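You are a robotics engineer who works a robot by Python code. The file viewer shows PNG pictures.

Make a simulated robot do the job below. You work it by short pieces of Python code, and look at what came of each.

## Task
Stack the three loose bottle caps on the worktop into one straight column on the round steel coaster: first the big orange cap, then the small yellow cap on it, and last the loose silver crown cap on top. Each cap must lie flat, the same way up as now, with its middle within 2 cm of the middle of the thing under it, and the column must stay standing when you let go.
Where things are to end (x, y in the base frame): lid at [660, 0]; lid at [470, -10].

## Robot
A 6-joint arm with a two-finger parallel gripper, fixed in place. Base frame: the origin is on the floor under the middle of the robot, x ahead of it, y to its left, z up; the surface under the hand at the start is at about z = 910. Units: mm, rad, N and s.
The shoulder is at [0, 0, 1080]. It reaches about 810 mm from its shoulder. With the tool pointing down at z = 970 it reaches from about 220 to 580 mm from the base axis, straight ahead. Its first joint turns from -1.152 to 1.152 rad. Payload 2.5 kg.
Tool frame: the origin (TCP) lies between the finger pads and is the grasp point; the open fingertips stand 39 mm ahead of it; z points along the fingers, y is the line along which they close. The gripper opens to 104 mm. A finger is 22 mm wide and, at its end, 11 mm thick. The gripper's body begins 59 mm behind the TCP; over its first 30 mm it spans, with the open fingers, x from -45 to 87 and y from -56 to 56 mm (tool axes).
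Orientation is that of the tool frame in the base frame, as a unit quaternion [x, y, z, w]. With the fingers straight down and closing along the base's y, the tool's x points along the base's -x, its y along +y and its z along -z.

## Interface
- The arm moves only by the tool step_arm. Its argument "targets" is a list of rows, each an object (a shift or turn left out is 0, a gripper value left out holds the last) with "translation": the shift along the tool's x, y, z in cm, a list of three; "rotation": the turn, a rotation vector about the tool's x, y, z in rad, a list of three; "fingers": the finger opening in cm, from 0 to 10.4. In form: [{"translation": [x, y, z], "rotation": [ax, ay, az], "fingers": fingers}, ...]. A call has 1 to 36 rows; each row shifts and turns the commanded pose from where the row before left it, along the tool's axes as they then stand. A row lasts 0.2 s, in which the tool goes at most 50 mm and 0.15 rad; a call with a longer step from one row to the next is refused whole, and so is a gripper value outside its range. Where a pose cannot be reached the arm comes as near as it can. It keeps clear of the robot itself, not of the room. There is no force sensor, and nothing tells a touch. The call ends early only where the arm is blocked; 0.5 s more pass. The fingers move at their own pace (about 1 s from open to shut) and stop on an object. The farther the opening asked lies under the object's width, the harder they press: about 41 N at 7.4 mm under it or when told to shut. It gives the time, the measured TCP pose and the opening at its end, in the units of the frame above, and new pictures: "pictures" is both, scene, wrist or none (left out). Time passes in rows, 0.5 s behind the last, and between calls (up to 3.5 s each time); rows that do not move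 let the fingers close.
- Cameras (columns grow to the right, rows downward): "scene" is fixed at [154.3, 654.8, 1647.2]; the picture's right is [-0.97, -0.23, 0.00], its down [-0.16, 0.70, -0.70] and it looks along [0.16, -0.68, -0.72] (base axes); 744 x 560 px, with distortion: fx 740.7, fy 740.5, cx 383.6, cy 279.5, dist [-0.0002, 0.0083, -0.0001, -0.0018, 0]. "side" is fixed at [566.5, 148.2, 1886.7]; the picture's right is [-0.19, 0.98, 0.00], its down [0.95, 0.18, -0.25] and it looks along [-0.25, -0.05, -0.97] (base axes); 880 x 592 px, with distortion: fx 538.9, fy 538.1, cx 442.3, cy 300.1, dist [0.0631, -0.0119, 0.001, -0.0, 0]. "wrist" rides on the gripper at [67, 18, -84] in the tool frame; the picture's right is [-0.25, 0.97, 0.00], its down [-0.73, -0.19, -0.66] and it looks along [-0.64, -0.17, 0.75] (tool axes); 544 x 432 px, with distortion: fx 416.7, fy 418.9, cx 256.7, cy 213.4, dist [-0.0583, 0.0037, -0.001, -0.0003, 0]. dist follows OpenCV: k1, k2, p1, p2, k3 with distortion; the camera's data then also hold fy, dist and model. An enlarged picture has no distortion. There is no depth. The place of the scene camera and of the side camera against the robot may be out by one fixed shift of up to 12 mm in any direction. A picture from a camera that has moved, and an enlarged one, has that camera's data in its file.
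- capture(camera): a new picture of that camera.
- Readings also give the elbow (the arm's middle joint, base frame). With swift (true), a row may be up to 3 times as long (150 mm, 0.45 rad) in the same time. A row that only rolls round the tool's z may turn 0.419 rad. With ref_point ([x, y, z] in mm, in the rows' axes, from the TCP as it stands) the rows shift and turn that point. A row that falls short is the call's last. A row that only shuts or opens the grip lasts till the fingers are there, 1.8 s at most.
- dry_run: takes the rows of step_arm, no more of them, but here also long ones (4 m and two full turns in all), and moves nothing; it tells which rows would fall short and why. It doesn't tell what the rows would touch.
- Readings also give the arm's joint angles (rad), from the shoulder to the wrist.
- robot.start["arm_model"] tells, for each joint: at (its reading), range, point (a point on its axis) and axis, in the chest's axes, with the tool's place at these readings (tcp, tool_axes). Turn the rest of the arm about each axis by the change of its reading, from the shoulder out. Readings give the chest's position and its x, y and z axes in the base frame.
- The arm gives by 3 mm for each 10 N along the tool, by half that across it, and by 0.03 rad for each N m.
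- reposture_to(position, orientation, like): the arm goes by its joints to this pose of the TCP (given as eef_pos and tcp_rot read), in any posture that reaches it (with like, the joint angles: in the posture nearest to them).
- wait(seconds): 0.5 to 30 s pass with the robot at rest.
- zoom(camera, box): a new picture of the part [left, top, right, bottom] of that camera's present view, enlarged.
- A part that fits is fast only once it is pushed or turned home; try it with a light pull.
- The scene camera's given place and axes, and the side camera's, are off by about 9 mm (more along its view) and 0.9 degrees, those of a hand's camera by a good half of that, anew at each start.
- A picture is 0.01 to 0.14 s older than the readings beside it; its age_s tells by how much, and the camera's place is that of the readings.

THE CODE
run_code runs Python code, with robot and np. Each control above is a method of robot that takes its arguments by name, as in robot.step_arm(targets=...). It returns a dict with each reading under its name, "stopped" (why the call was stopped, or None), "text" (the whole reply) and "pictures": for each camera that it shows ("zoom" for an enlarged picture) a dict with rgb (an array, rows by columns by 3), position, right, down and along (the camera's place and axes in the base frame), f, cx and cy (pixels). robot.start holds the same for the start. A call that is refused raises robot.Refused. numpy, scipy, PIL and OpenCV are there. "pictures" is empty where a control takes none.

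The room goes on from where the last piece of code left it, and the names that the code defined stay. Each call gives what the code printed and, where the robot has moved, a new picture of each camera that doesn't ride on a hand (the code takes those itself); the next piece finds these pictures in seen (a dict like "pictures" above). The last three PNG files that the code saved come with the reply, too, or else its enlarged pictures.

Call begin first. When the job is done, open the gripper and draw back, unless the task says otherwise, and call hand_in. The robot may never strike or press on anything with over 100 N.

Request:
begin()

```text
The code runs in /workdir/runs/start0.
t: 0.0
eef_pos: [331.7, 34.5, 1174.8]
tcp_rot: [0.0, 1.0, 0.0, 0.001]
finger_gap: 104.2
joint angles: [-0.101, 0.108, 0.0, 1.644, -0.501, 1.663, -0.401]
elbow: [60.1, 4.0, 1405.0]
chest position: [-0.3, 0.5, 1080.2]
chest axes: [[1.0, 0.0, 0.0], [0.0, 1.0, 0.0], [0.0, 0.0, 1.0]]
at 0 s; pictures: scene, side
```

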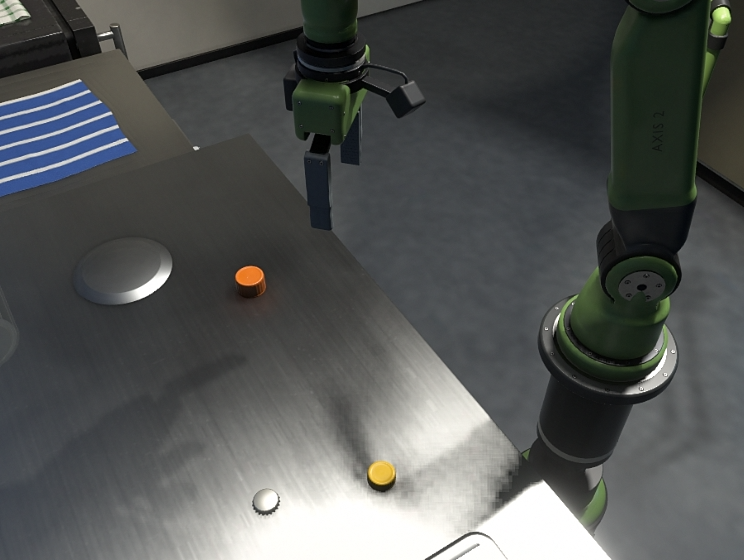

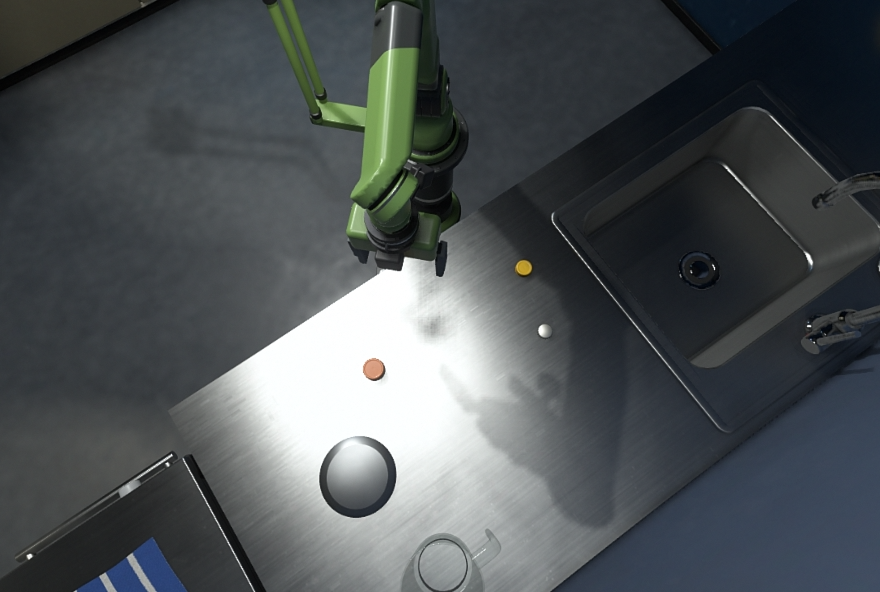

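```python
import json, time
print({k:v for k,v in robot.start.items() if k not in('pictures',)})
for k,p in robot.start['pictures'].items():
    print(k,{a:(b if a!='rgb' else b.shape) for a,b in p.items()})
w=robot.capture(camera='wrist')
print({a:(b if a!='rgb' else b.shape) for a,b in w['pictures']['wrist'].items()})
from PIL import Image
Image.fromarray(w['pictures']['wrist']['rgb']).save('w.png')
z=robot.zoom(camera='scene',box=[40,200,300,340]); Image.fromarray(z['pictures']['zoom']['rgb']).save('z1.png')
z=robot.zoom(camera='scene',box=[230,430,430,540]); Image.fromarray(z['pictures']['zoom']['rgb']).save('z2.png')
print({a:(b if a!='rgb' else b.shape) for a,b in z['pictures']['zoom'].items()})
```

```text
{'stopped': None, 'text': 't: 0.0\neef_pos: [331.7, 34.5, 1174.8]\ntcp_rot: [0.0, 1.0, 0.0, 0.001]\nfinger_gap: 104.2\njoint angles: [-0.101, 0.108, 0.0, 1.644, -0.501, 1.663, -0.401]\nelbow: [60.1, 4.0, 1405.0]\nchest position: [-0.3, 0.5, 1080.2]\nchest axes: [[1.0, 0.0, 0.0], [0.0, 1.0, 0.0], [0.0, 0.0, 1.0]]', 't': 0.0, 'eef_pos': [331.7, 34.5, 1174.8], 'tcp_rot': [0.0, 1.0, 0.0, 0.001], 'finger_gap': 104.2, 'joint angles': [-0.101, 0.108, 0.0, 1.644, -0.501, 1.663, -0.401], 'elbow': [60.1, 4.0, 1405.0], 'chest position': [-0.3, 0.5, 1080.2], 'chest axes': [[1.0, 0.0, 0.0], [0.0, 1.0, 0.0], [0.0, 0.0, 1.0]], 'arm_model': {'at': [-0.10158, 0.10786, 0.0, 1.64375, -0.50143, 1.6633, -0.40055], 'range': [[-1.11701, 1.11701], [-1.46608, 2.05949], [0.0, 0.0], [0.03491, 2.56563], [-2.86234, 2.86234], [-2.86234, 2.86234], [-3.00197, 3.00197]], 'point': [[0.0, 0.0, -115.0], [0.0, 0.0, 0.0], [10.6, 1.1, 98.4], [62.4, 6.4, 325.1], [151.9, 15.5, 336.5], [331.5, 33.8, 303.5], [331.6, 33.8, 239.5]], 'axis': [[0.0, 0.0, -1.0], [-0.1014, 0.9948, 0.0], [0.0, 0.0, 0.0], [-0.1014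, 0.9948, 0.0], [0.9786, 0.0997, -0.1798], [0.3381, 0.7977, -0.4993], [0.0011, 0.0006, -1.0]], 'slides': [False, False, False, False, False, False, False], 'tcp': [331.8, 33.9, 95.0], 'tool_axes': [[-1.0, -0.0002, -0.0011], [-0.0002, 1.0, 0.0006], [0.0011, 0.0006, -1.0]]}}
scene {'position': array([ 154.3,  654.8, 1647.2]), 'right': array([-0.9735, -0.2286,  0.    ]), 'down': array([-0.1637,  0.6972, -0.6979]), 'along': array([ 0.1596, -0.6794, -0.7162]), 'f': 740.7, 'cx': 383.6, 'cy': 279.5, 'fy': 740.5, 'dist': array([-0.0002,  0.0083, -0.0001, -0.0018,  0.    ]), 'model': 'radial', 'age_s': 0.027, 'rgb': (560, 744, 3)}
wrist {'position': array([ 263.1,   50.2, 1258.3]), 'right': array([2.525e-01, 9.676e-01, 8.000e-04]), 'down': array([ 0.7285, -0.1906,  0.658 ]), 'along': array([ 0.6368, -0.1656, -0.753 ]), 'f': 416.7, 'cx': 256.7, 'cy': 213.4, 'fy': 418.9, 'dist': array([-0.0583,  0.0037, -0.001 , -0.0003,  0.    ]), 'model': 'radial', 'age_s': 0.048, 'rgb': (432, 544, 3)}
side {'position': array([ 566.5,  148.2, 1886.7]), 'right': array([-0.1857,  0.9826,  0.    ]), 'down': array([ 0.9513,  0.1798, -0.2503]), 'along': array([-0.246 , -0.0465, -0.9682]), 'f': 538.9, 'cx': 442.3, 'cy': 300.1, 'fy': 538.1, 'dist': array([ 0.0631, -0.0119,  0.001 , -0.    ,  0.    ]), 'model': 'radial', 'age_s': 0.045, 'rgb': (592, 880, 3)}
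{'position': array([ 263.1,   50.2, 1258.3]), 'right': array([2.525e-01, 9.676e-01, 8.000e-04]), 'down': array([ 0.7285, -0.1906,  0.658 ]), 'along': array([ 0.6368, -0.1656, -0.753 ]), 'f': 416.7, 'cx': 256.7, 'cy': 213.4, 'fy': 418.9, 'dist': array([-0.0583,  0.0037, -0.001 , -0.0003,  0.    ]), 'model': 'radial', 'age_s': 0.048, 'rgb': (432, 544, 3)}
{'position': array([ 154.3,  654.8, 1647.2]), 'right': array([-0.9735, -0.2286,  0.    ]), 'down': array([-0.1637,  0.6972, -0.6979]), 'along': array([ 0.1596, -0.6794, -0.7162]), 'f': 2755.8, 'cx': 570.6, 'cy': -482.5, 'age_s': 0.027, 'rgb': (564, 744, 3)}
at 0 s; pictures: w.png, z1.png, z2.png
```

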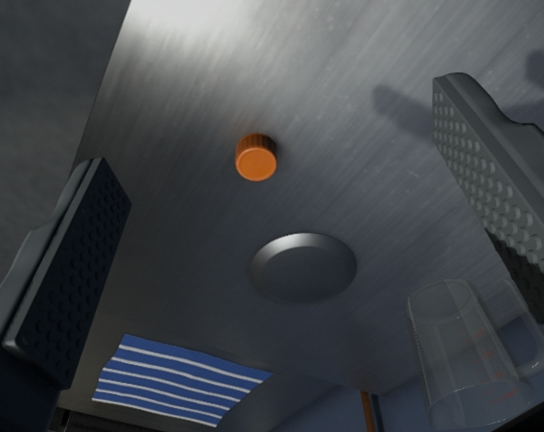

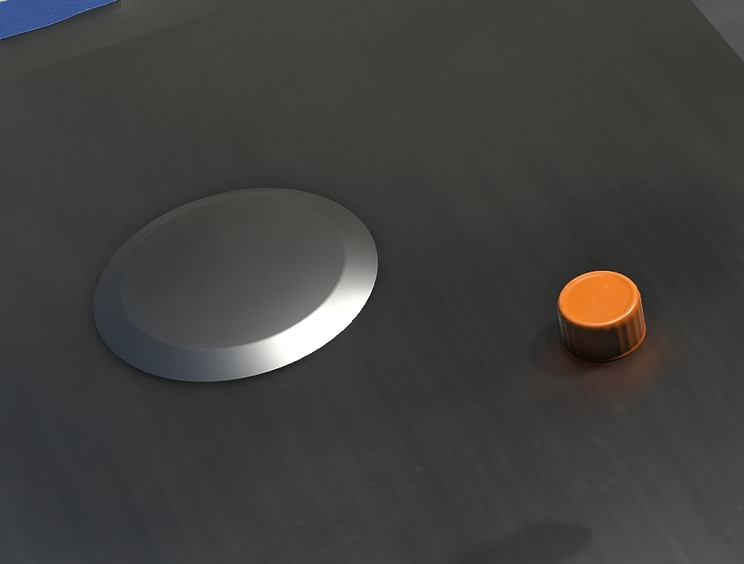

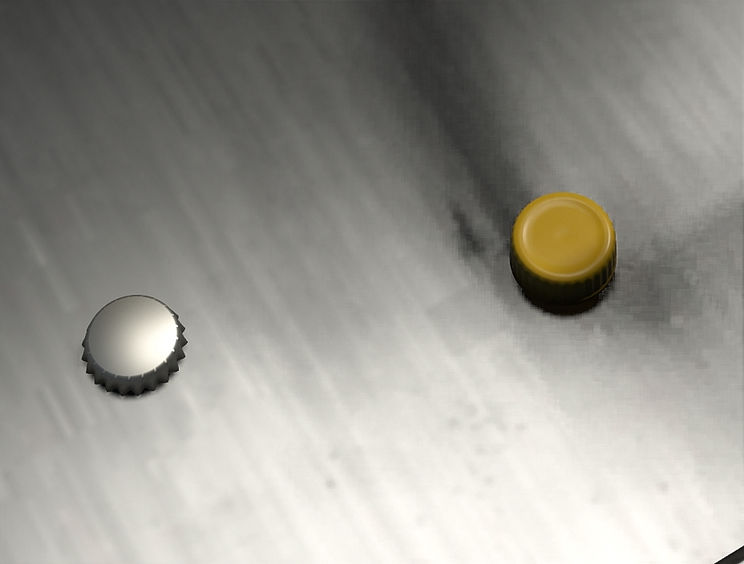

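```python
import cv2
from scipy.spatial.transform import Rotation as R
def ray(p,u,v):
    K=np.array([[p['f'],0,p['cx']],[0,p.get('fy',p['f']),p['cy']],[0,0,1.]])
    d=np.array(p.get('dist',np.zeros(5)),float)
    x,y=cv2.undistortPoints(np.array([[[u,v]]],float),K,d)[0,0]
    r=x*np.array(p['right'])+y*np.array(p['down'])+np.array(p['along'])
    return np.array(p['position'],float), r/np.linalg.norm(r)
def onz(p,u,v,z):
    o,r=ray(p,u,v); return o+r*(z-o[2])/r[2]
def proj(p,X):
    K=np.array([[p['f'],0,p['cx']],[0,p.get('fy',p['f']),p['cy']],[0,0,1.]])
    d=np.array(p.get('dist',np.zeros(5)),float)
    X=np.atleast_2d(np.array(X,float))-p['position']
    C=np.stack([X@p['right'],X@p['down'],X@p['along']],1)
    return cv2.projectPoints(C,np.zeros(3),np.zeros(3),K,d)[0][:,0]
def tri(obs):
    A=np.zeros((3,3));b=np.zeros(3)
    rs=[ray(*o) for o in obs]
    for o,r in rs:
        M=np.eye(3)-np.outer(r,r);A+=M;b+=M@o
    X=np.linalg.solve(A,b)
    return X,[np.linalg.norm(np.cross(X-o,r)) for o,r in rs]
P=robot.start['pictures']; S,D,W=P['scene'],P['side'],P['wrist']
np.set_printoptions(precision=1,suppress=True)
print('orange',tri([(S,249.5,276),(D,373.5,369.5)]),tri([(S,249.5,276),(D,373.5,369.5),(W,256,164)]))
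print('yellow',tri([(S,381,472),(D,524,268)]))
print('crown',tri([(S,265,499),(D,545,331)]))
print('coaster',tri([(S,122,268),(D,357,476)]),tri([(S,122,268),(D,357,476),(W,303,272)]))
print('mug',onz(D,443,563,910),onz(D,443,563,1050))
for n,b in [('a',[300,330,460,530]),('b',[480,230,600,360]),('c',[380,490,540,592])]:
    z=robot.zoom(camera='side',box=b); Image.fromarray(z['pictures']['zoom']['rgb']).save(f'z{n}.png')
```

```text
orange (array([479.9,  14.1, 942.9]), [np.float64(9.605497781581121), np.float64(9.605497781581207)]) (array([480.7,   3.6, 932.3]), [np.float64(13.532757248488391), np.float64(10.016818478385558), np.float64(10.305048508324615)])
yellow (array([242.6, 246.8, 925.2]), [np.float64(11.29023262736628), np.float64(11.29023262736629)])
crown (array([354. , 303.9, 923.1]), [np.float64(12.773265625302786), np.float64(12.773265625302708)])
coaster (array([659.1,  26.4, 929.7]), [np.float64(12.344018419586614), np.float64(12.344018419586705)]) (array([662.9,  15.8, 916.4]), [np.float64(16.39795013666056), np.float64(11.859633432722198), np.float64(9.702962892241832)])
mug [756.2 185.2 910. ] [ 729.   179.9 1050. ]
at 0 s; pictures: za.png, zb.png, zc.png
```

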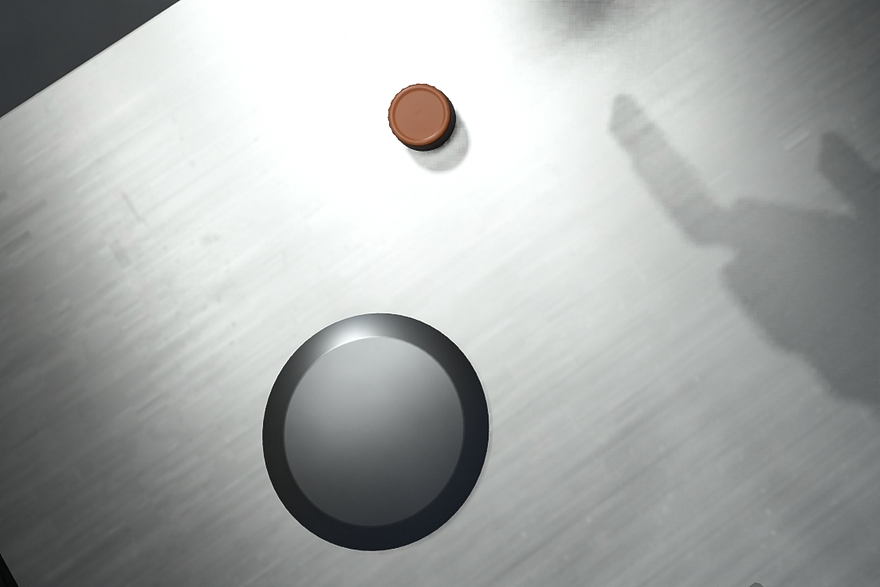

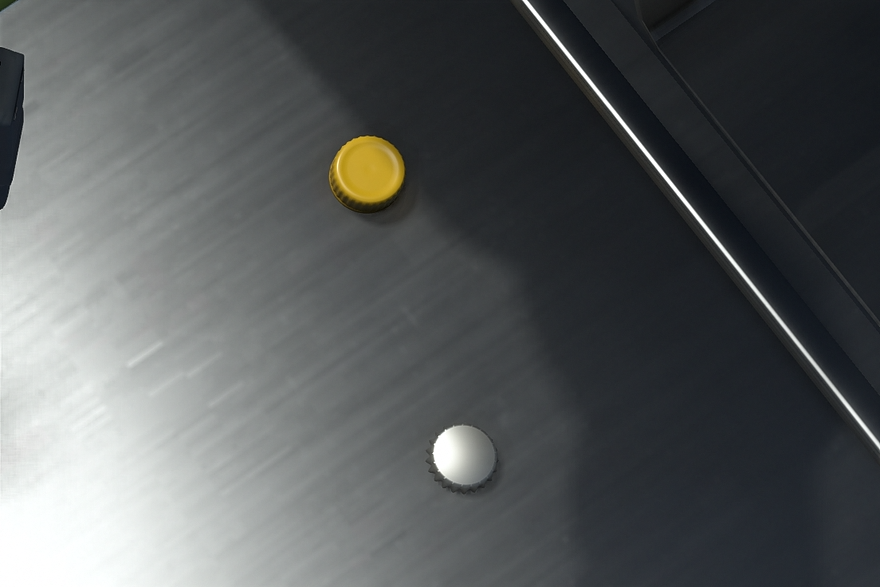

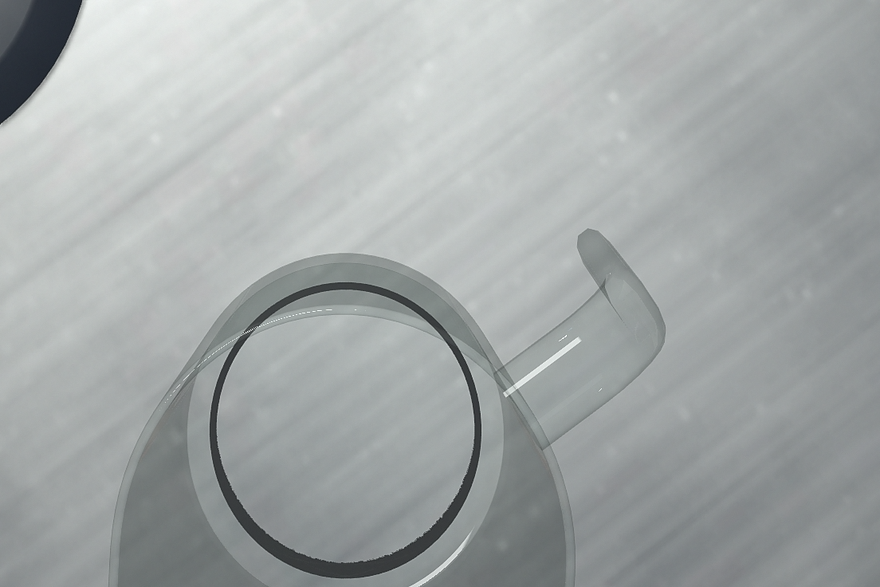

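```python
last=robot.start
def pose(r=None):
    r=r or last
    return np.array(r['eef_pos'],float), R.from_quat(r['tcp_rot'])
R0=R.from_quat([0,1,0,0])
def ori(yaw,tilt,roll=0):
    # yaw about base z; tilt: fingers lean outward (deg)
    return R.from_euler('z',yaw,degrees=True)*R.from_euler('y',-tilt,degrees=True)*R0*R.from_euler('z',roll,degrees=True)
def rows_to(p0,r0,p1,r1,step=40,astep=0.12,n=None,fingers=None):
    dr=(r0.inv()*r1).as_rotvec()
    if n is None: n=max(1,int(np.ceil(max(np.linalg.norm(p1-p0)/step,np.linalg.norm(dr)/astep))))
    rows=[];r=r0
    for i in range(n):
        t=r.inv().apply((p1-p0)/n)/10
        row={'translation':t.tolist(),'rotation':(dr/n).tolist()}
        if fingers is not None: row['fingers']=fingers
        rows.append(row); r=r*R.from_rotvec(dr/n)
    return rows
print(ori(0,25).as_matrix().round(2).tolist())
def dry(p,r):
    p0,r0=pose()
    return robot.dry_run(targets=rows_to(p0,r0,np.array(p,float),r,n=4))['text']
for tilt in (15,18,20,22,25):
    r=ori(0,tilt); 
    for z in (925,965,1000):
        print(tilt,z,dry(np.array([662,5,z])-r.apply([0,0,35]),r))
for c in ([243,240,915],[354,298,913],[475,0,920]):
    r=ori(np.degrees(np.arctan2(c[1],c[0])),23)
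    print(c,dry(np.array(c)-r.apply([0,0,35]),r))
```

```text
[[-0.91, 0.0, 0.42], [0.0, 1.0, 0.0], [-0.42, 0.0, -0.91]]
15 925 every row is in reach
15 965 would fall short: row 4 (row 4: the arm is stretched; short by 12.0 mm and 0.0 rad; no clear posture reaches the last pose from here; it does with the tool turned by [0.0, -0.262, 0.0] rad about the base axes)
15 1000 would fall short: row 4 (row 4: the arm is stretched; short by 25.0 mm and 0.017 rad; no clear posture reaches the last pose from here; it does with the tool turned by [0.367, -0.367, 0.087] rad about the base axes)
18 925 every row is in reach
18 965 every row is in reach
18 1000 would fall short: row 4 (row 4: the arm is stretched; short by 5.0 mm and 0.0 rad; no clear posture reaches the last pose from here; it does with the tool turned by [0.0, -0.262, 0.0] rad about the base axes)
20 925 every row is in reach
20 965 every row is in reach
20 1000 every row is in reach
22 925 every row is in reach
22 965 every row is in reach
22 1000 every row is in reach
25 925 every row is in reach
25 965 every row is in reach
25 1000 every row is in reach
[243, 240, 915] every row is in reach
[354, 298, 913] every row is in reach
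[475, 0, 920] every row is in reach
at 0 s; pictures: scene, side
```

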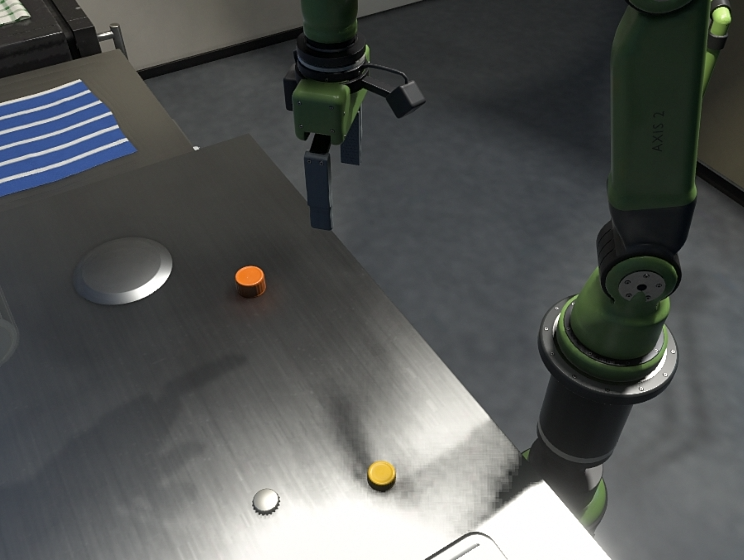

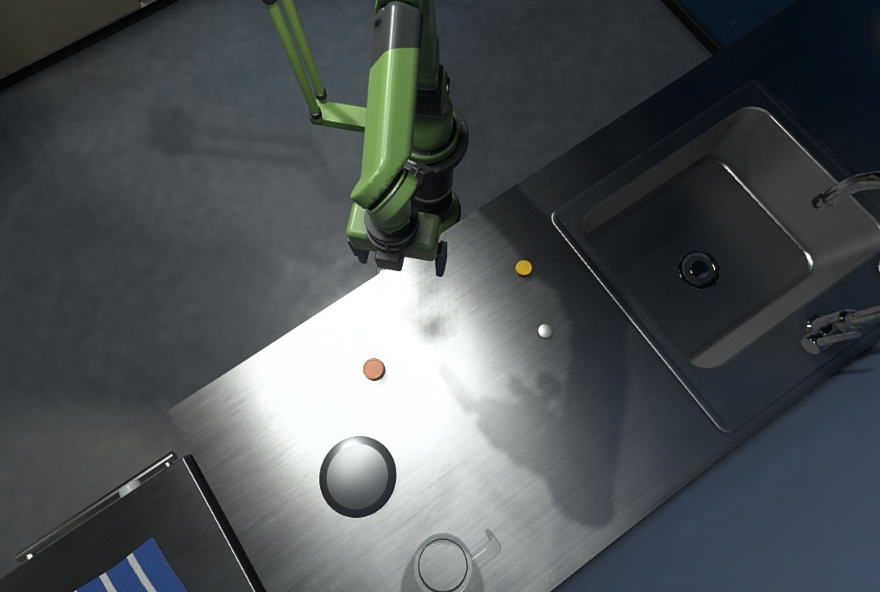

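```python
shots=[]
def go(p,r,step=40,astep=0.12,n=None,fingers=None,pics='none',tail=1):
    global last
    p0,r0=pose()
    rows=rows_to(p0,r0,np.array(p,float),r,step,astep,n,fingers)+[{}]*tail
    assert len(rows)<=36
    last=robot.step_arm(targets=rows) if pics=='none' else robot.step_arm(targets=rows,pictures=pics)
    p1,r1=pose()
    print('at',p1,'err',p1-np.array(p),'ang',np.round(np.degrees((r1*r.inv()).as_rotvec()),2).tolist(),'gap',last['finger_gap'],'stopped',last['stopped'])
    return last
def snap(name=None):
    w=robot.capture(camera='wrist'); p=w['pictures']['wrist']
    p['tcp'],p['rot']=pose()
    shots.append(p)
    if name: Image.fromarray(p['rgb']).save(name)
    return p
def sheet(ps,name,cols=2):
    ims=[p['rgb'] if isinstance(p,dict) else p for p in ps]
    while len(ims)%cols: ims.append(np.zeros_like(ims[0]))
    Image.fromarray(np.vstack([np.hstack(ims[i:i+cols]) for i in range(0,len(ims),cols)])).save(name)
snap()
go([400,0,1060],ori(0,0)); snap()
go([450,0,1030],ori(0,-10)); snap()
go([430,50,1030],ori(-35,0)); snap()
go([440,-60,1030],ori(35,0)); snap()
go([440,0,1020],ori(0,20)); snap()
sheet(shots,'s.png',3)
print(last['text'])
```

```text
at [ 398.9    1.5 1059.9] err [-1.1  1.5 -0.1] ang [0.0, 0.0, 0.0] gap 104.2 stopped None
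at [ 450.3   -0.5 1031.8] err [ 0.3 -0.5  1.8] ang [0.23, 0.1, -0.02] gap 104.2 stopped None
at [ 431.1   49.1 1028.4] err [ 1.1 -0.9 -1.6] ang [-0.18, -0.18, -0.02] gap 104.2 stopped None
at [ 439.9  -60.8 1029.9] err [-0.1 -0.8 -0.1] ang [0.07, 0.14, 0.02] gap 104.2 stopped None
at [ 438.6    0.6 1019.3] err [-1.4  0.6 -0.7] ang [0.29, -0.28, -0.3] gap 104.2 stopped None
t: 8.5
eef_pos: [438.6, 0.6, 1019.3]
tcp_rot: [0.003, 0.984, 0.002, 0.176]
finger_gap: 104.2
joint angles: [0.0, 0.382, 0.0, 1.925, -0.134, 0.557, -0.145]
elbow: [148.9, -1.7, 1375.4]
joints allow a turn about the tool's z of: [3.142, -2.793]
chest position: [-0.3, 0.5, 1080.2]
chest axes: [[1.0, 0.0, 0.0], [0.0, 1.0, 0.0], [0.0, 0.0, 1.0]]
at 9 s; pictures: scene, side, s.png
```

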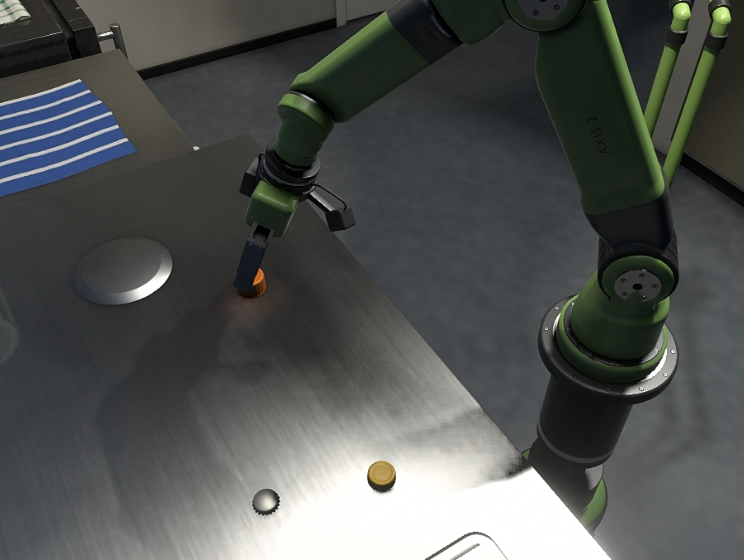

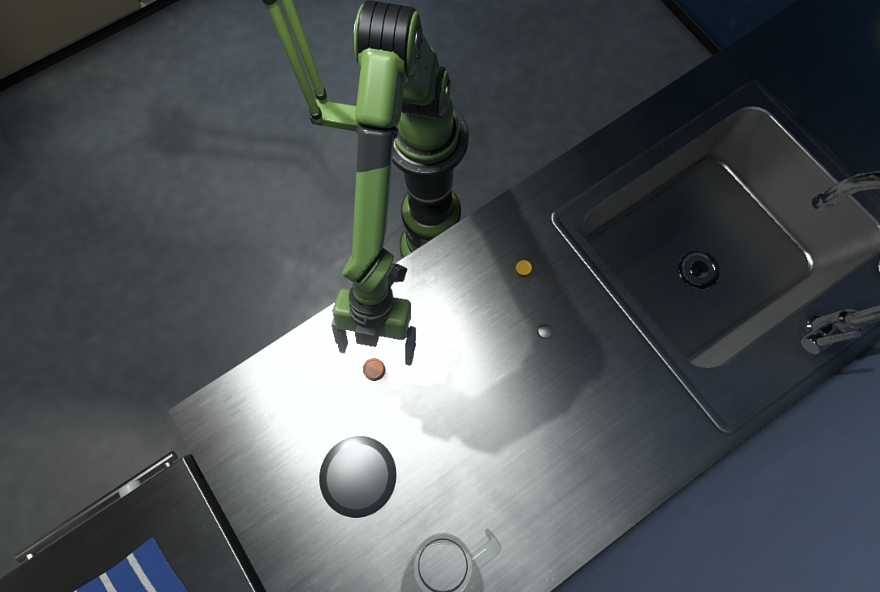

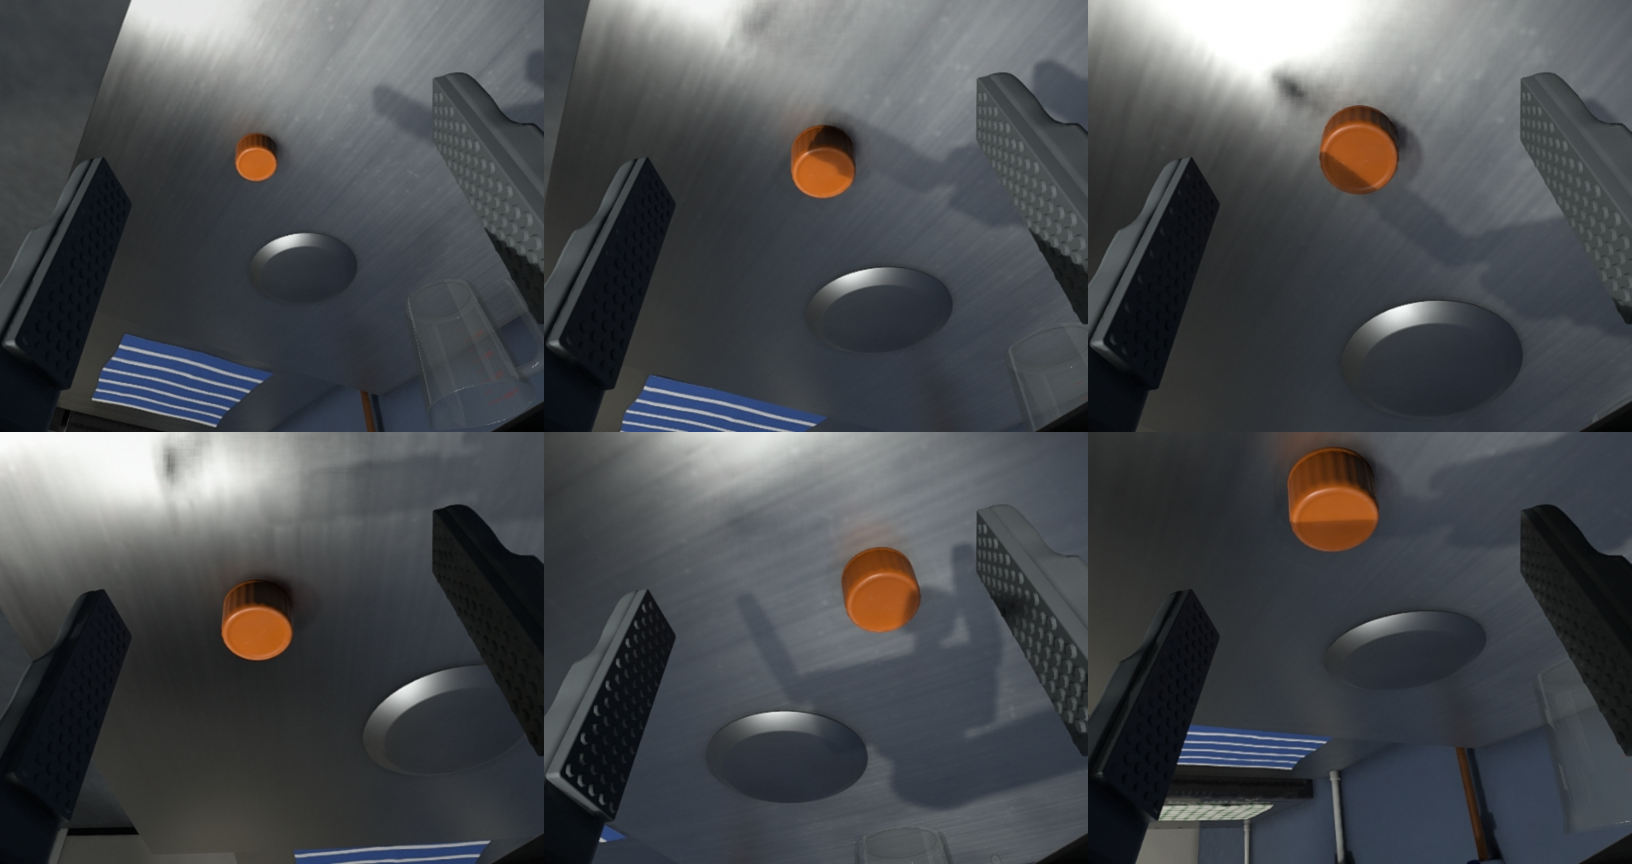

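```python
n0=len(shots)
go([560,0,1030],ori(0,5)); snap()
go([480,-40,1040],ori(80,0)); snap()
go([470,20,1040],ori(-70,0)); snap()
go([330,270,1050],ori(20,0)); snap()
go([325,275,1010],ori(40,5)); snap()
go([345,270,1010],ori(95,0)); snap()
go([255,205,1020],ori(95,0)); snap()
go([220,222,1010],ori(45,5)); snap()
go([215,250,1020],ori(-10,0)); snap()
sheet(shots[n0:],'s.png',3)
```

```text
at [ 560.1    0.8 1030.9] err [0.1 0.8 0.9] ang [-0.36, 0.41, 0.33] gap 104.2 stopped None
at [ 481.1  -41.5 1038.4] err [ 1.1 -1.5 -1.6] ang [0.15, -0.18, 0.18] gap 104.2 stopped None
at [ 469.9   21.6 1040.9] err [-0.1  1.6  0.9] ang [-0.35, 0.1, -0.37] gap 104.2 stopped None
at [ 330.2  269.8 1049.7] err [ 0.2 -0.2 -0.3] ang [0.04, -0.23, 0.15] gap 104.2 stopped None
at [ 325.7  277.1 1012.3] err [0.7 2.1 2.3] ang [0.15, -0.07, 0.03] gap 104.2 stopped None
at [ 345.4  268.  1008.8] err [ 0.4 -2.  -1.2] ang [0.07, 0.25, -0.22] gap 104.2 stopped None
at [ 252.5  204.8 1018.1] err [-2.5 -0.2 -1.9] ang [-0.07, -0.25, 0.27] gap 104.2 stopped None
at [ 222.3  221.8 1010.1] err [ 2.3 -0.2  0.1] ang [-0.06, 0.26, -0.18] gap 104.2 stopped None
at [ 214.5  250.8 1022. ] err [-0.5  0.8  2. ] ang [0.11, -0.01, -0.1] gap 104.2 stopped None
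at 30 s; pictures: scene, side, s.png
```

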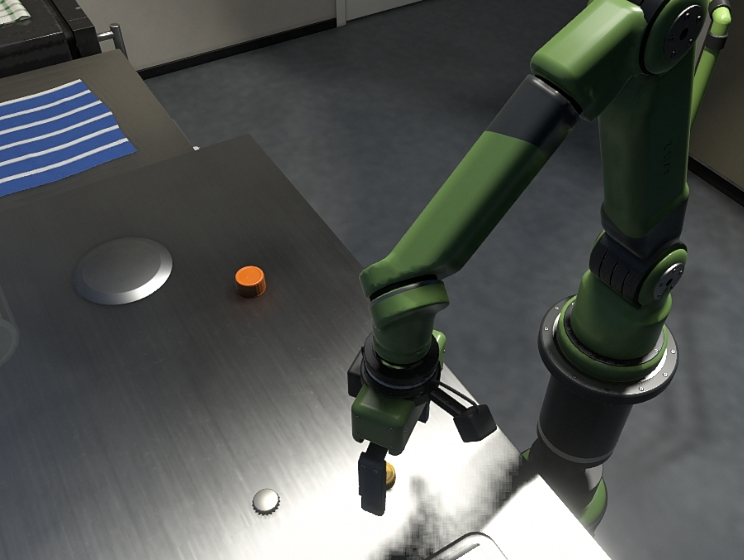

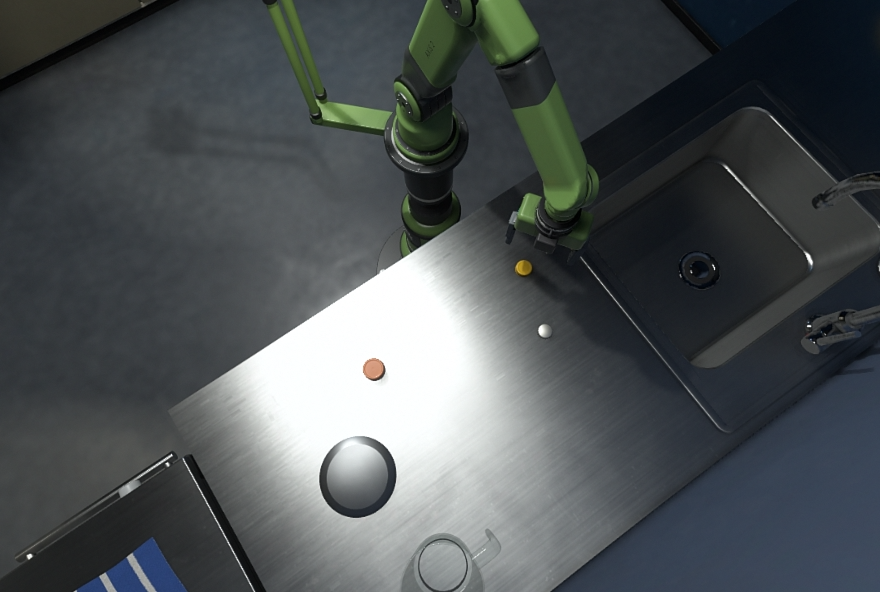

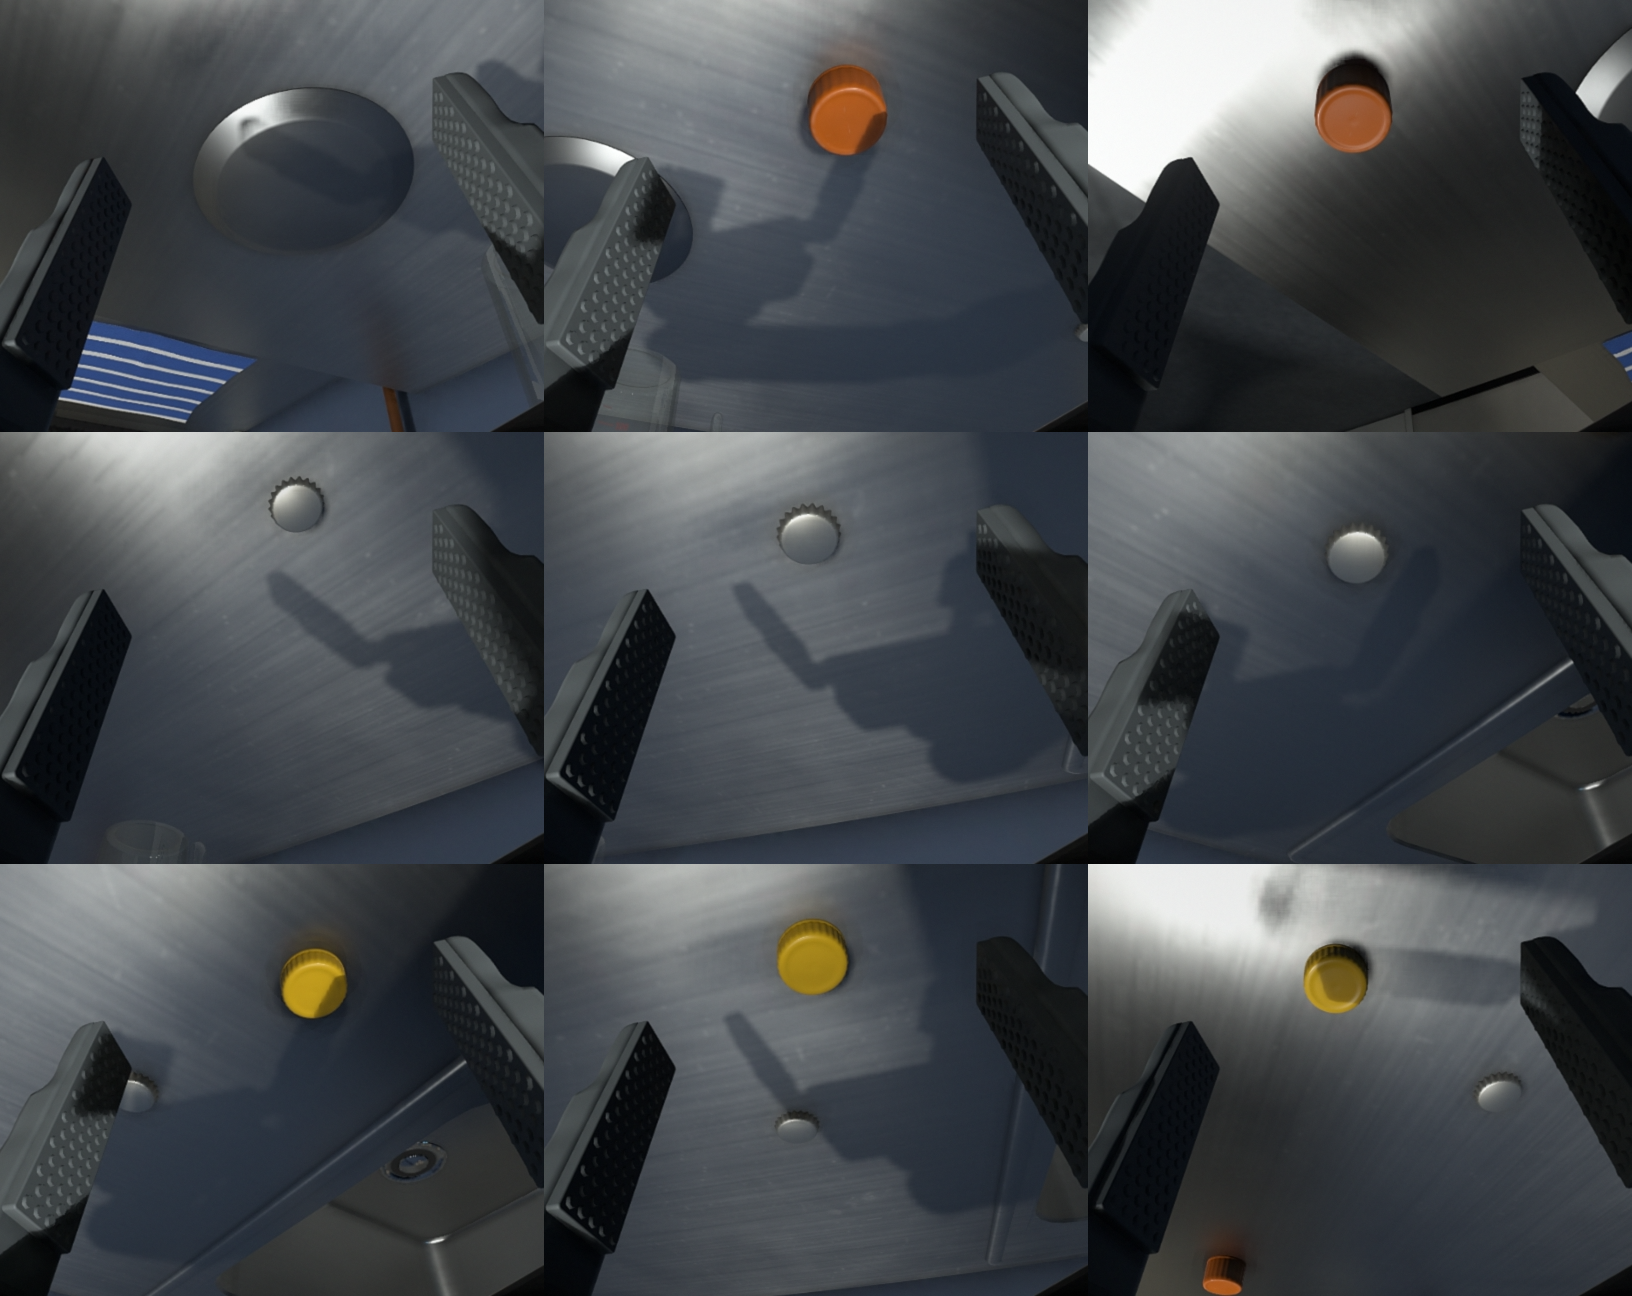

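```python
tg=[([400,0,1060],ori(0,0)),([450,0,1030],ori(0,-10)),([430,50,1030],ori(-35,0)),([440,-60,1030],ori(35,0)),([440,0,1020],ori(0,20)),
([560,0,1030],ori(0,5)),([480,-40,1040],ori(80,0)),([470,20,1040],ori(-70,0)),([330,270,1050],ori(20,0)),([325,275,1010],ori(40,5)),([345,270,1010],ori(95,0)),([255,205,1020],ori(95,0)),([220,222,1010],ori(45,5)),([215,250,1020],ori(-10,0))]
def T(p,r):
    M=np.eye(4);M[:3,:3]=r.as_matrix();M[:3,3]=p;return M
def unT(M): return M[:3,3].copy(),R.from_matrix(M[:3,:3])
C=[T(shots[0]['tcp'],shots[0]['rot'])]
for k,(p,r) in enumerate(tg):
    C.append(C[-1]@np.linalg.inv(T(shots[k]['tcp'],shots[k]['rot']))@T(np.array(p,float),r))
for s,c in zip(shots,C):
    p,r=unT(c)
    Rc=np.stack([s['right'],s['down'],s['along']],1)
    print(s['tcp']-p,np.round(np.degrees((s['rot']*r.inv()).as_rotvec()),2).tolist(),' cam in tool',s['rot'].inv().apply(s['position']-s['tcp']),np.round(s['rot'].inv().apply(s['along']),4).tolist())
crops=[]
for i,s in enumerate(shots):
    for X in ([474,-5,925],[243,235,918],[354,295,915]):
        if (np.array(X)-s['position'])@s['along']<50: continue
        u,v=proj(s,X)[0]
        if 30<u<514 and 30<v<402 and np.linalg.norm(np.array(X)-s['position'])<420:
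            im=cv2.getRectSubPix(s['rgb'],(130,130),(round(u)-.5,round(v)-.5)); im=cv2.resize(im,None,fx=2.4,fy=2.4,interpolation=cv2.INTER_CUBIC)
            cv2.putText(im,f'{i}',(5,20),0,0.7,(255,255,255),2); crops.append(im)
sheet(crops,'s.png',5)
```

```text
[0. 0. 0.] [0.0, 0.0, 0.0]  cam in tool [ 68.4  15.7 -83.6] [-0.6353, -0.1656, 0.7543]
[-1.1  1.5 -0.1] [0.0, 0.0, 0.0]  cam in tool [ 67.5  17.3 -81.9] [-0.6361, -0.1646, 0.7538]
[-0.8  1.   1.7] [0.23, 0.1, -0.02]  cam in tool [ 67.3  16.5 -81.2] [-0.6352, -0.1687, 0.7537]
[0.3 0.1 0.3] [0.05, -0.09, -0.04]  cam in tool [ 68.2  15.2 -82.3] [-0.6343, -0.167, 0.7549]
[ 0.1 -0.7  0.2] [0.13, 0.06, -0.02]  cam in tool [ 68.1  17.2 -82.5] [-0.6354, -0.1642, 0.7545]
[-1.3 -0.1 -0.4] [0.41, -0.22, -0.32]  cam in tool [ 67.9  16.5 -83.3] [-0.6355, -0.1641, 0.7545]
[-1.2 -0.   1. ] [0.05, 0.19, 0.01]  cam in tool [ 67.9  16.1 -82. ] [-0.6352, -0.1647, 0.7546]
[-0.1 -1.5 -0.4] [0.2, 0.01, 0.19]  cam in tool [ 67.6  19.1 -81.3] [-0.6362, -0.1636, 0.754]
[-0.4  0.   0.7] [-0.15, 0.12, -0.18]  cam in tool [ 66.9  16.9 -83.7] [-0.6371, -0.1667, 0.7526]
[0.6 0.3 0.1] [-0.11, -0.11, -0.03]  cam in tool [ 68.2  18.3 -84. ] [-0.6352, -0.1696, 0.7535]
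[1.4 2.3 2.3] [0.05, -0.17, 0.0]  cam in tool [ 68.6  17.4 -81.9] [-0.6351, -0.1635, 0.7549]
[1.8 0.3 1.2] [0.12, 0.07, -0.22]  cam in tool [ 69.3  18.9 -81.6] [-0.6366, -0.1672, 0.7528]
[-0.9  0.4 -0.7] [0.05, -0.17, 0.05]  cam in tool [ 68.7  18.1 -83.7] [-0.6346, -0.1667, 0.7546]
[ 1.4  0.2 -0.7] [-0.02, 0.09, -0.13]  cam in tool [ 69.2  18.  -82.5] [-0.6356, -0.1647, 0.7541]
[1.  1.  1.3] [0.1, 0.08, -0.23]  cam in tool [ 67.8  16.2 -81.4] [-0.6367, -0.1665, 0.7529]
at 30 s; pictures: s.png
```

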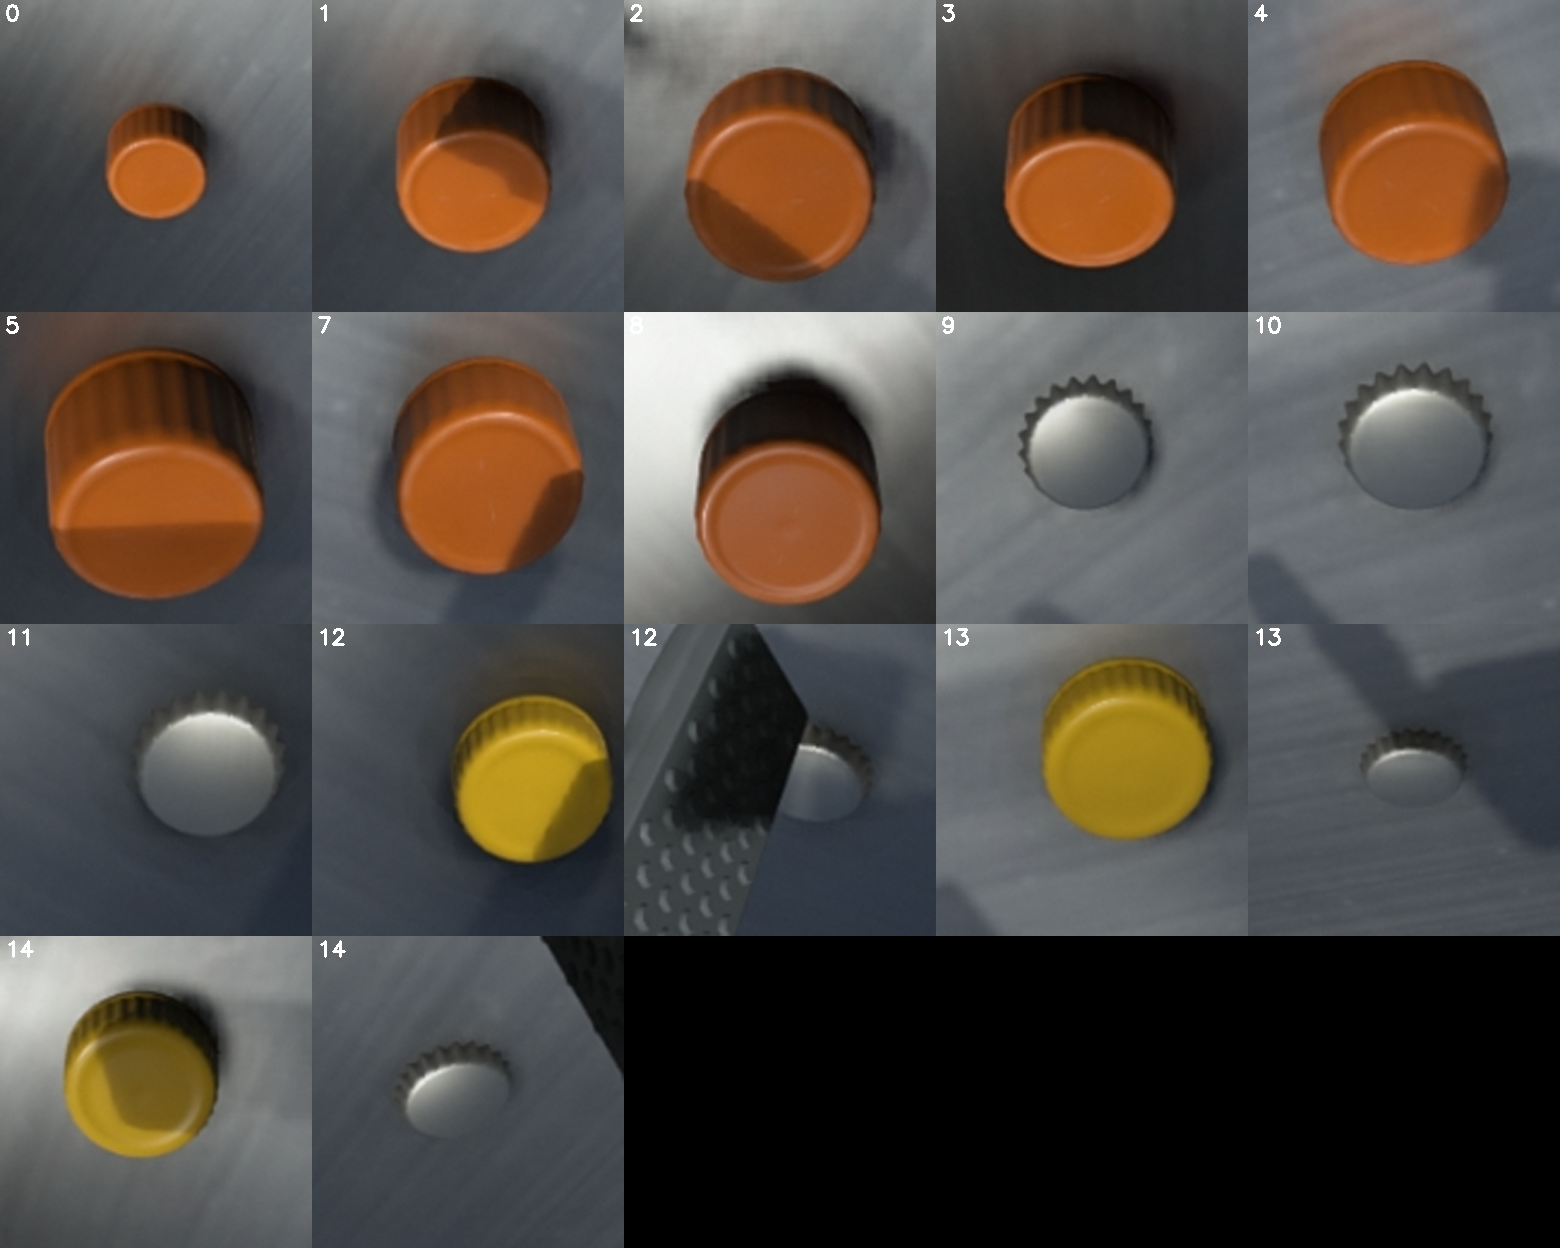

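```python
from scipy.optimize import least_squares
from scipy.ndimage import map_coordinates, gaussian_filter
def camT(s):
    M=np.eye(4); M[:3,:3]=R.from_matrix(np.stack([s['right'],s['down'],s['along']],1)).as_matrix(); M[:3,3]=s['position']; return M
X0s=[np.linalg.inv(c)@camT(s) for s,c in zip(shots,C)]
print(np.array([x[:3,3] for x in X0s]).std(0), np.array([x[:3,3] for x in X0s]).mean(0))
X0=T(np.mean([np.linalg.inv(T(s['tcp'],s['rot']))@camT(s) for s in shots],0)[:3,3],R.from_matrix([x[:3,:3] for x in X0s]).mean())
print(X0[:3,3], np.degrees((R.from_matrix([x[:3,:3] for x in X0s])*R.from_matrix(X0[:3,:3]).inv()).as_rotvec()).std(0).round(2).tolist())
# top centres from the crops (crop px in the 312 px tile)
marks={('o',0):(157,178),('o',1):(162,191),('o',2):(157,193),('o',3):(154,203),('o',4):(170,192),('o',5):(157,208),('o',7):(178,180),('o',8):(164,210),
('c',9):(152,140),('c',10):(169,136),('c',11):(208,150),('c',13):(166,153),('c',14):(146,164),('y',12):(222,171),('y',13):(191,143),('y',14):(141,152)}
G={'o':[474,-5,925],'y':[243,235,918],'c':[354,295,915]}
obs={}
for (k,i),(a,b) in marks.items():
    u,v=proj(shots[i],G[k])[0]
    obs[(k,i)]=np.array([round(u)-.5-64.5+(a+.5)/2.4-.5, round(v)-.5-64.5+(b+.5)/2.4-.5])
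def cam(s,M):
    q=dict(s); q['position']=M[:3,3]; q['right'],q['down'],q['along']=M[:3,0],M[:3,1],M[:3,2]; return q
def dT(x): return T(np.array(x[:3]),R.from_rotvec(np.array(x[3:6])))
def res(x,mode):
    r=[]
    for (k,i),uv in obs.items():
        B=[C[i]@X0,camT(shots[i]),T(shots[i]['tcp'],shots[i]['rot'])@X0][mode]
        j=6+3*'oyc'.index(k)
        r+=list(proj(cam(shots[i],B@dT(x)),x[j:j+3])[0]-uv)
    return np.r_[r,x[:3]/4,x[3:6]/0.007]
for mode in range(3):
    f=least_squares(res,np.r_[np.zeros(6),G['o'],G['y'],G['c']],args=(mode,))
    print(mode,f.x[:3],np.degrees(f.x[3:6]).round(2).tolist(),f.x[6:],np.sqrt(np.mean(f.fun[:-6]**2)))
```

```text
[0.9 1.2 0.9] [ 68.2  17.3 -82.8]
[ 68.1  17.2 -82.5] [0.16, 0.13, 0.16]
0 [-0.5 -4.4  3.5] [-0.07, -0.34, 0.2] [474.2  -6.5 934.2 233.1 234.3 922.6 344.1 289.7 917.5] 1.0871115425243891
1 [-2.3 -5.4  2.1] [-0.03, -0.23, -0.1] [472.4  -8.1 932.6 232.9 232.8 920.6 345.9 289.7 914.4] 0.5700886785578125
2 [-1.5 -5.9  3.4] [-0.27, -0.22, 0.25] [474.1  -6.8 932.2 233.7 234.  921.6 346.2 290.5 916.4] 0.7465553993825252
at 30 s; pictures: none, as the robot has not moved
```

```python
f=least_squares(res,np.r_[np.zeros(6),G['o'],G['y'],G['c']],args=(1,))
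he=f.x[:6].copy()
th=np.linspace(0,2*np.pi,120,endpoint=False)
def circ(x,y,z,r,t=th): return np.stack([x+r*np.cos(t),y+r*np.sin(t),z+0*t],1)
def wc(s,h=None): return cam(s,camT(s)@dT(he if h is None else h))
def support(q,rings,dirs):
    pts=np.vstack([proj(q,circ(*r)) for r in rings]); d=pts@dirs.T
    return d.max(0),pts[d.argmax(0)]
ph=np.linspace(0,2*np.pi,48,endpoint=False); dirs=np.stack([np.cos(ph),np.sin(ph)],1)
def rings(k,x):
    zt=x[6]
    if k=='o': a=x[7:11]; return [(a[0],a[1],zt,a[3]),(a[0],a[1],a[2]-1.5,a[3]-.3),(a[0],a[1],a[2],a[3]-1.8)]
    if k=='y': a=x[11:15]; return [(a[0],a[1],zt,a[3]),(a[0],a[1],a[2]-1.5,a[3]-.3),(a[0],a[1],a[2],a[3]-1.8)]
    if k=='c': a=x[15:19]; return [(a[0],a[1],a[2],a[3])]
    if k=='k': a=x[19:24]; return [(a[0],a[1],zt+.5,a[3])]
    if k=='K': a=x[19:24]; return [(a[0],a[1],a[2],a[4])]
x=np.r_[he,908,472.4,-8.1,932.6,19.5,232.9,232.8,920.6,15.5,345.9,289.7,914.4,13,660,0,916,66,50]
def overlay(items,x,name,cols=5,sz=130,sc=2.4):
    crops=[]
    for k,i in items:
        q=wc(shots[i],x[:6]); rr=rings(k,x)+(rings('K',x) if k=='k' else [])
        c=proj(q,rr[0][:3])[0].round(); S_=sz if k!='k' else 2*sz; s_=sc*sz/S_
        im=cv2.resize(cv2.getRectSubPix(q['rgb'],(S_,S_),(c[0]-.5,c[1]-.5)),None,fx=s_,fy=s_,interpolation=cv2.INTER_CUBIC)
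        for r in rr:
            for p in proj(q,circ(*r))[::3]:
                p=(p-(c-S_/2)+.5)*s_-.5; cv2.circle(im,(int(round(p[0])),int(round(p[1]))),1,(0,255,0),-1)
        cv2.putText(im,f'{i}',(5,20),0,0.7,(255,255,255),2); crops.append(im)
    sheet(crops,name,cols)
items=[k for k in marks]+[('k',i) for i in (0,1,2,4,5,6)]
overlay(items,x,'s.png')
q=cam(shots[0],X0@dT(he))
for uv,y in [((103,158),-52),((131,204),-52),((433,79),52),((433,137),52)]:
    o,r=ray(q,*uv); print(o+r*(y-o[1])/r[1], o+r*(39-o[2])/r[2])
```

```text
[ 11.9 -52.   35.2] [  9.9 -54.3  39. ]
[ -8.5 -52.   35.7] [-10.8 -54.   39. ]
[11.3 52.  37.4] [10.4 52.5 39. ]
[-8.3 52.  37. ] [-9.7 52.6 39. ]
at 30 s; pictures: s.png
```

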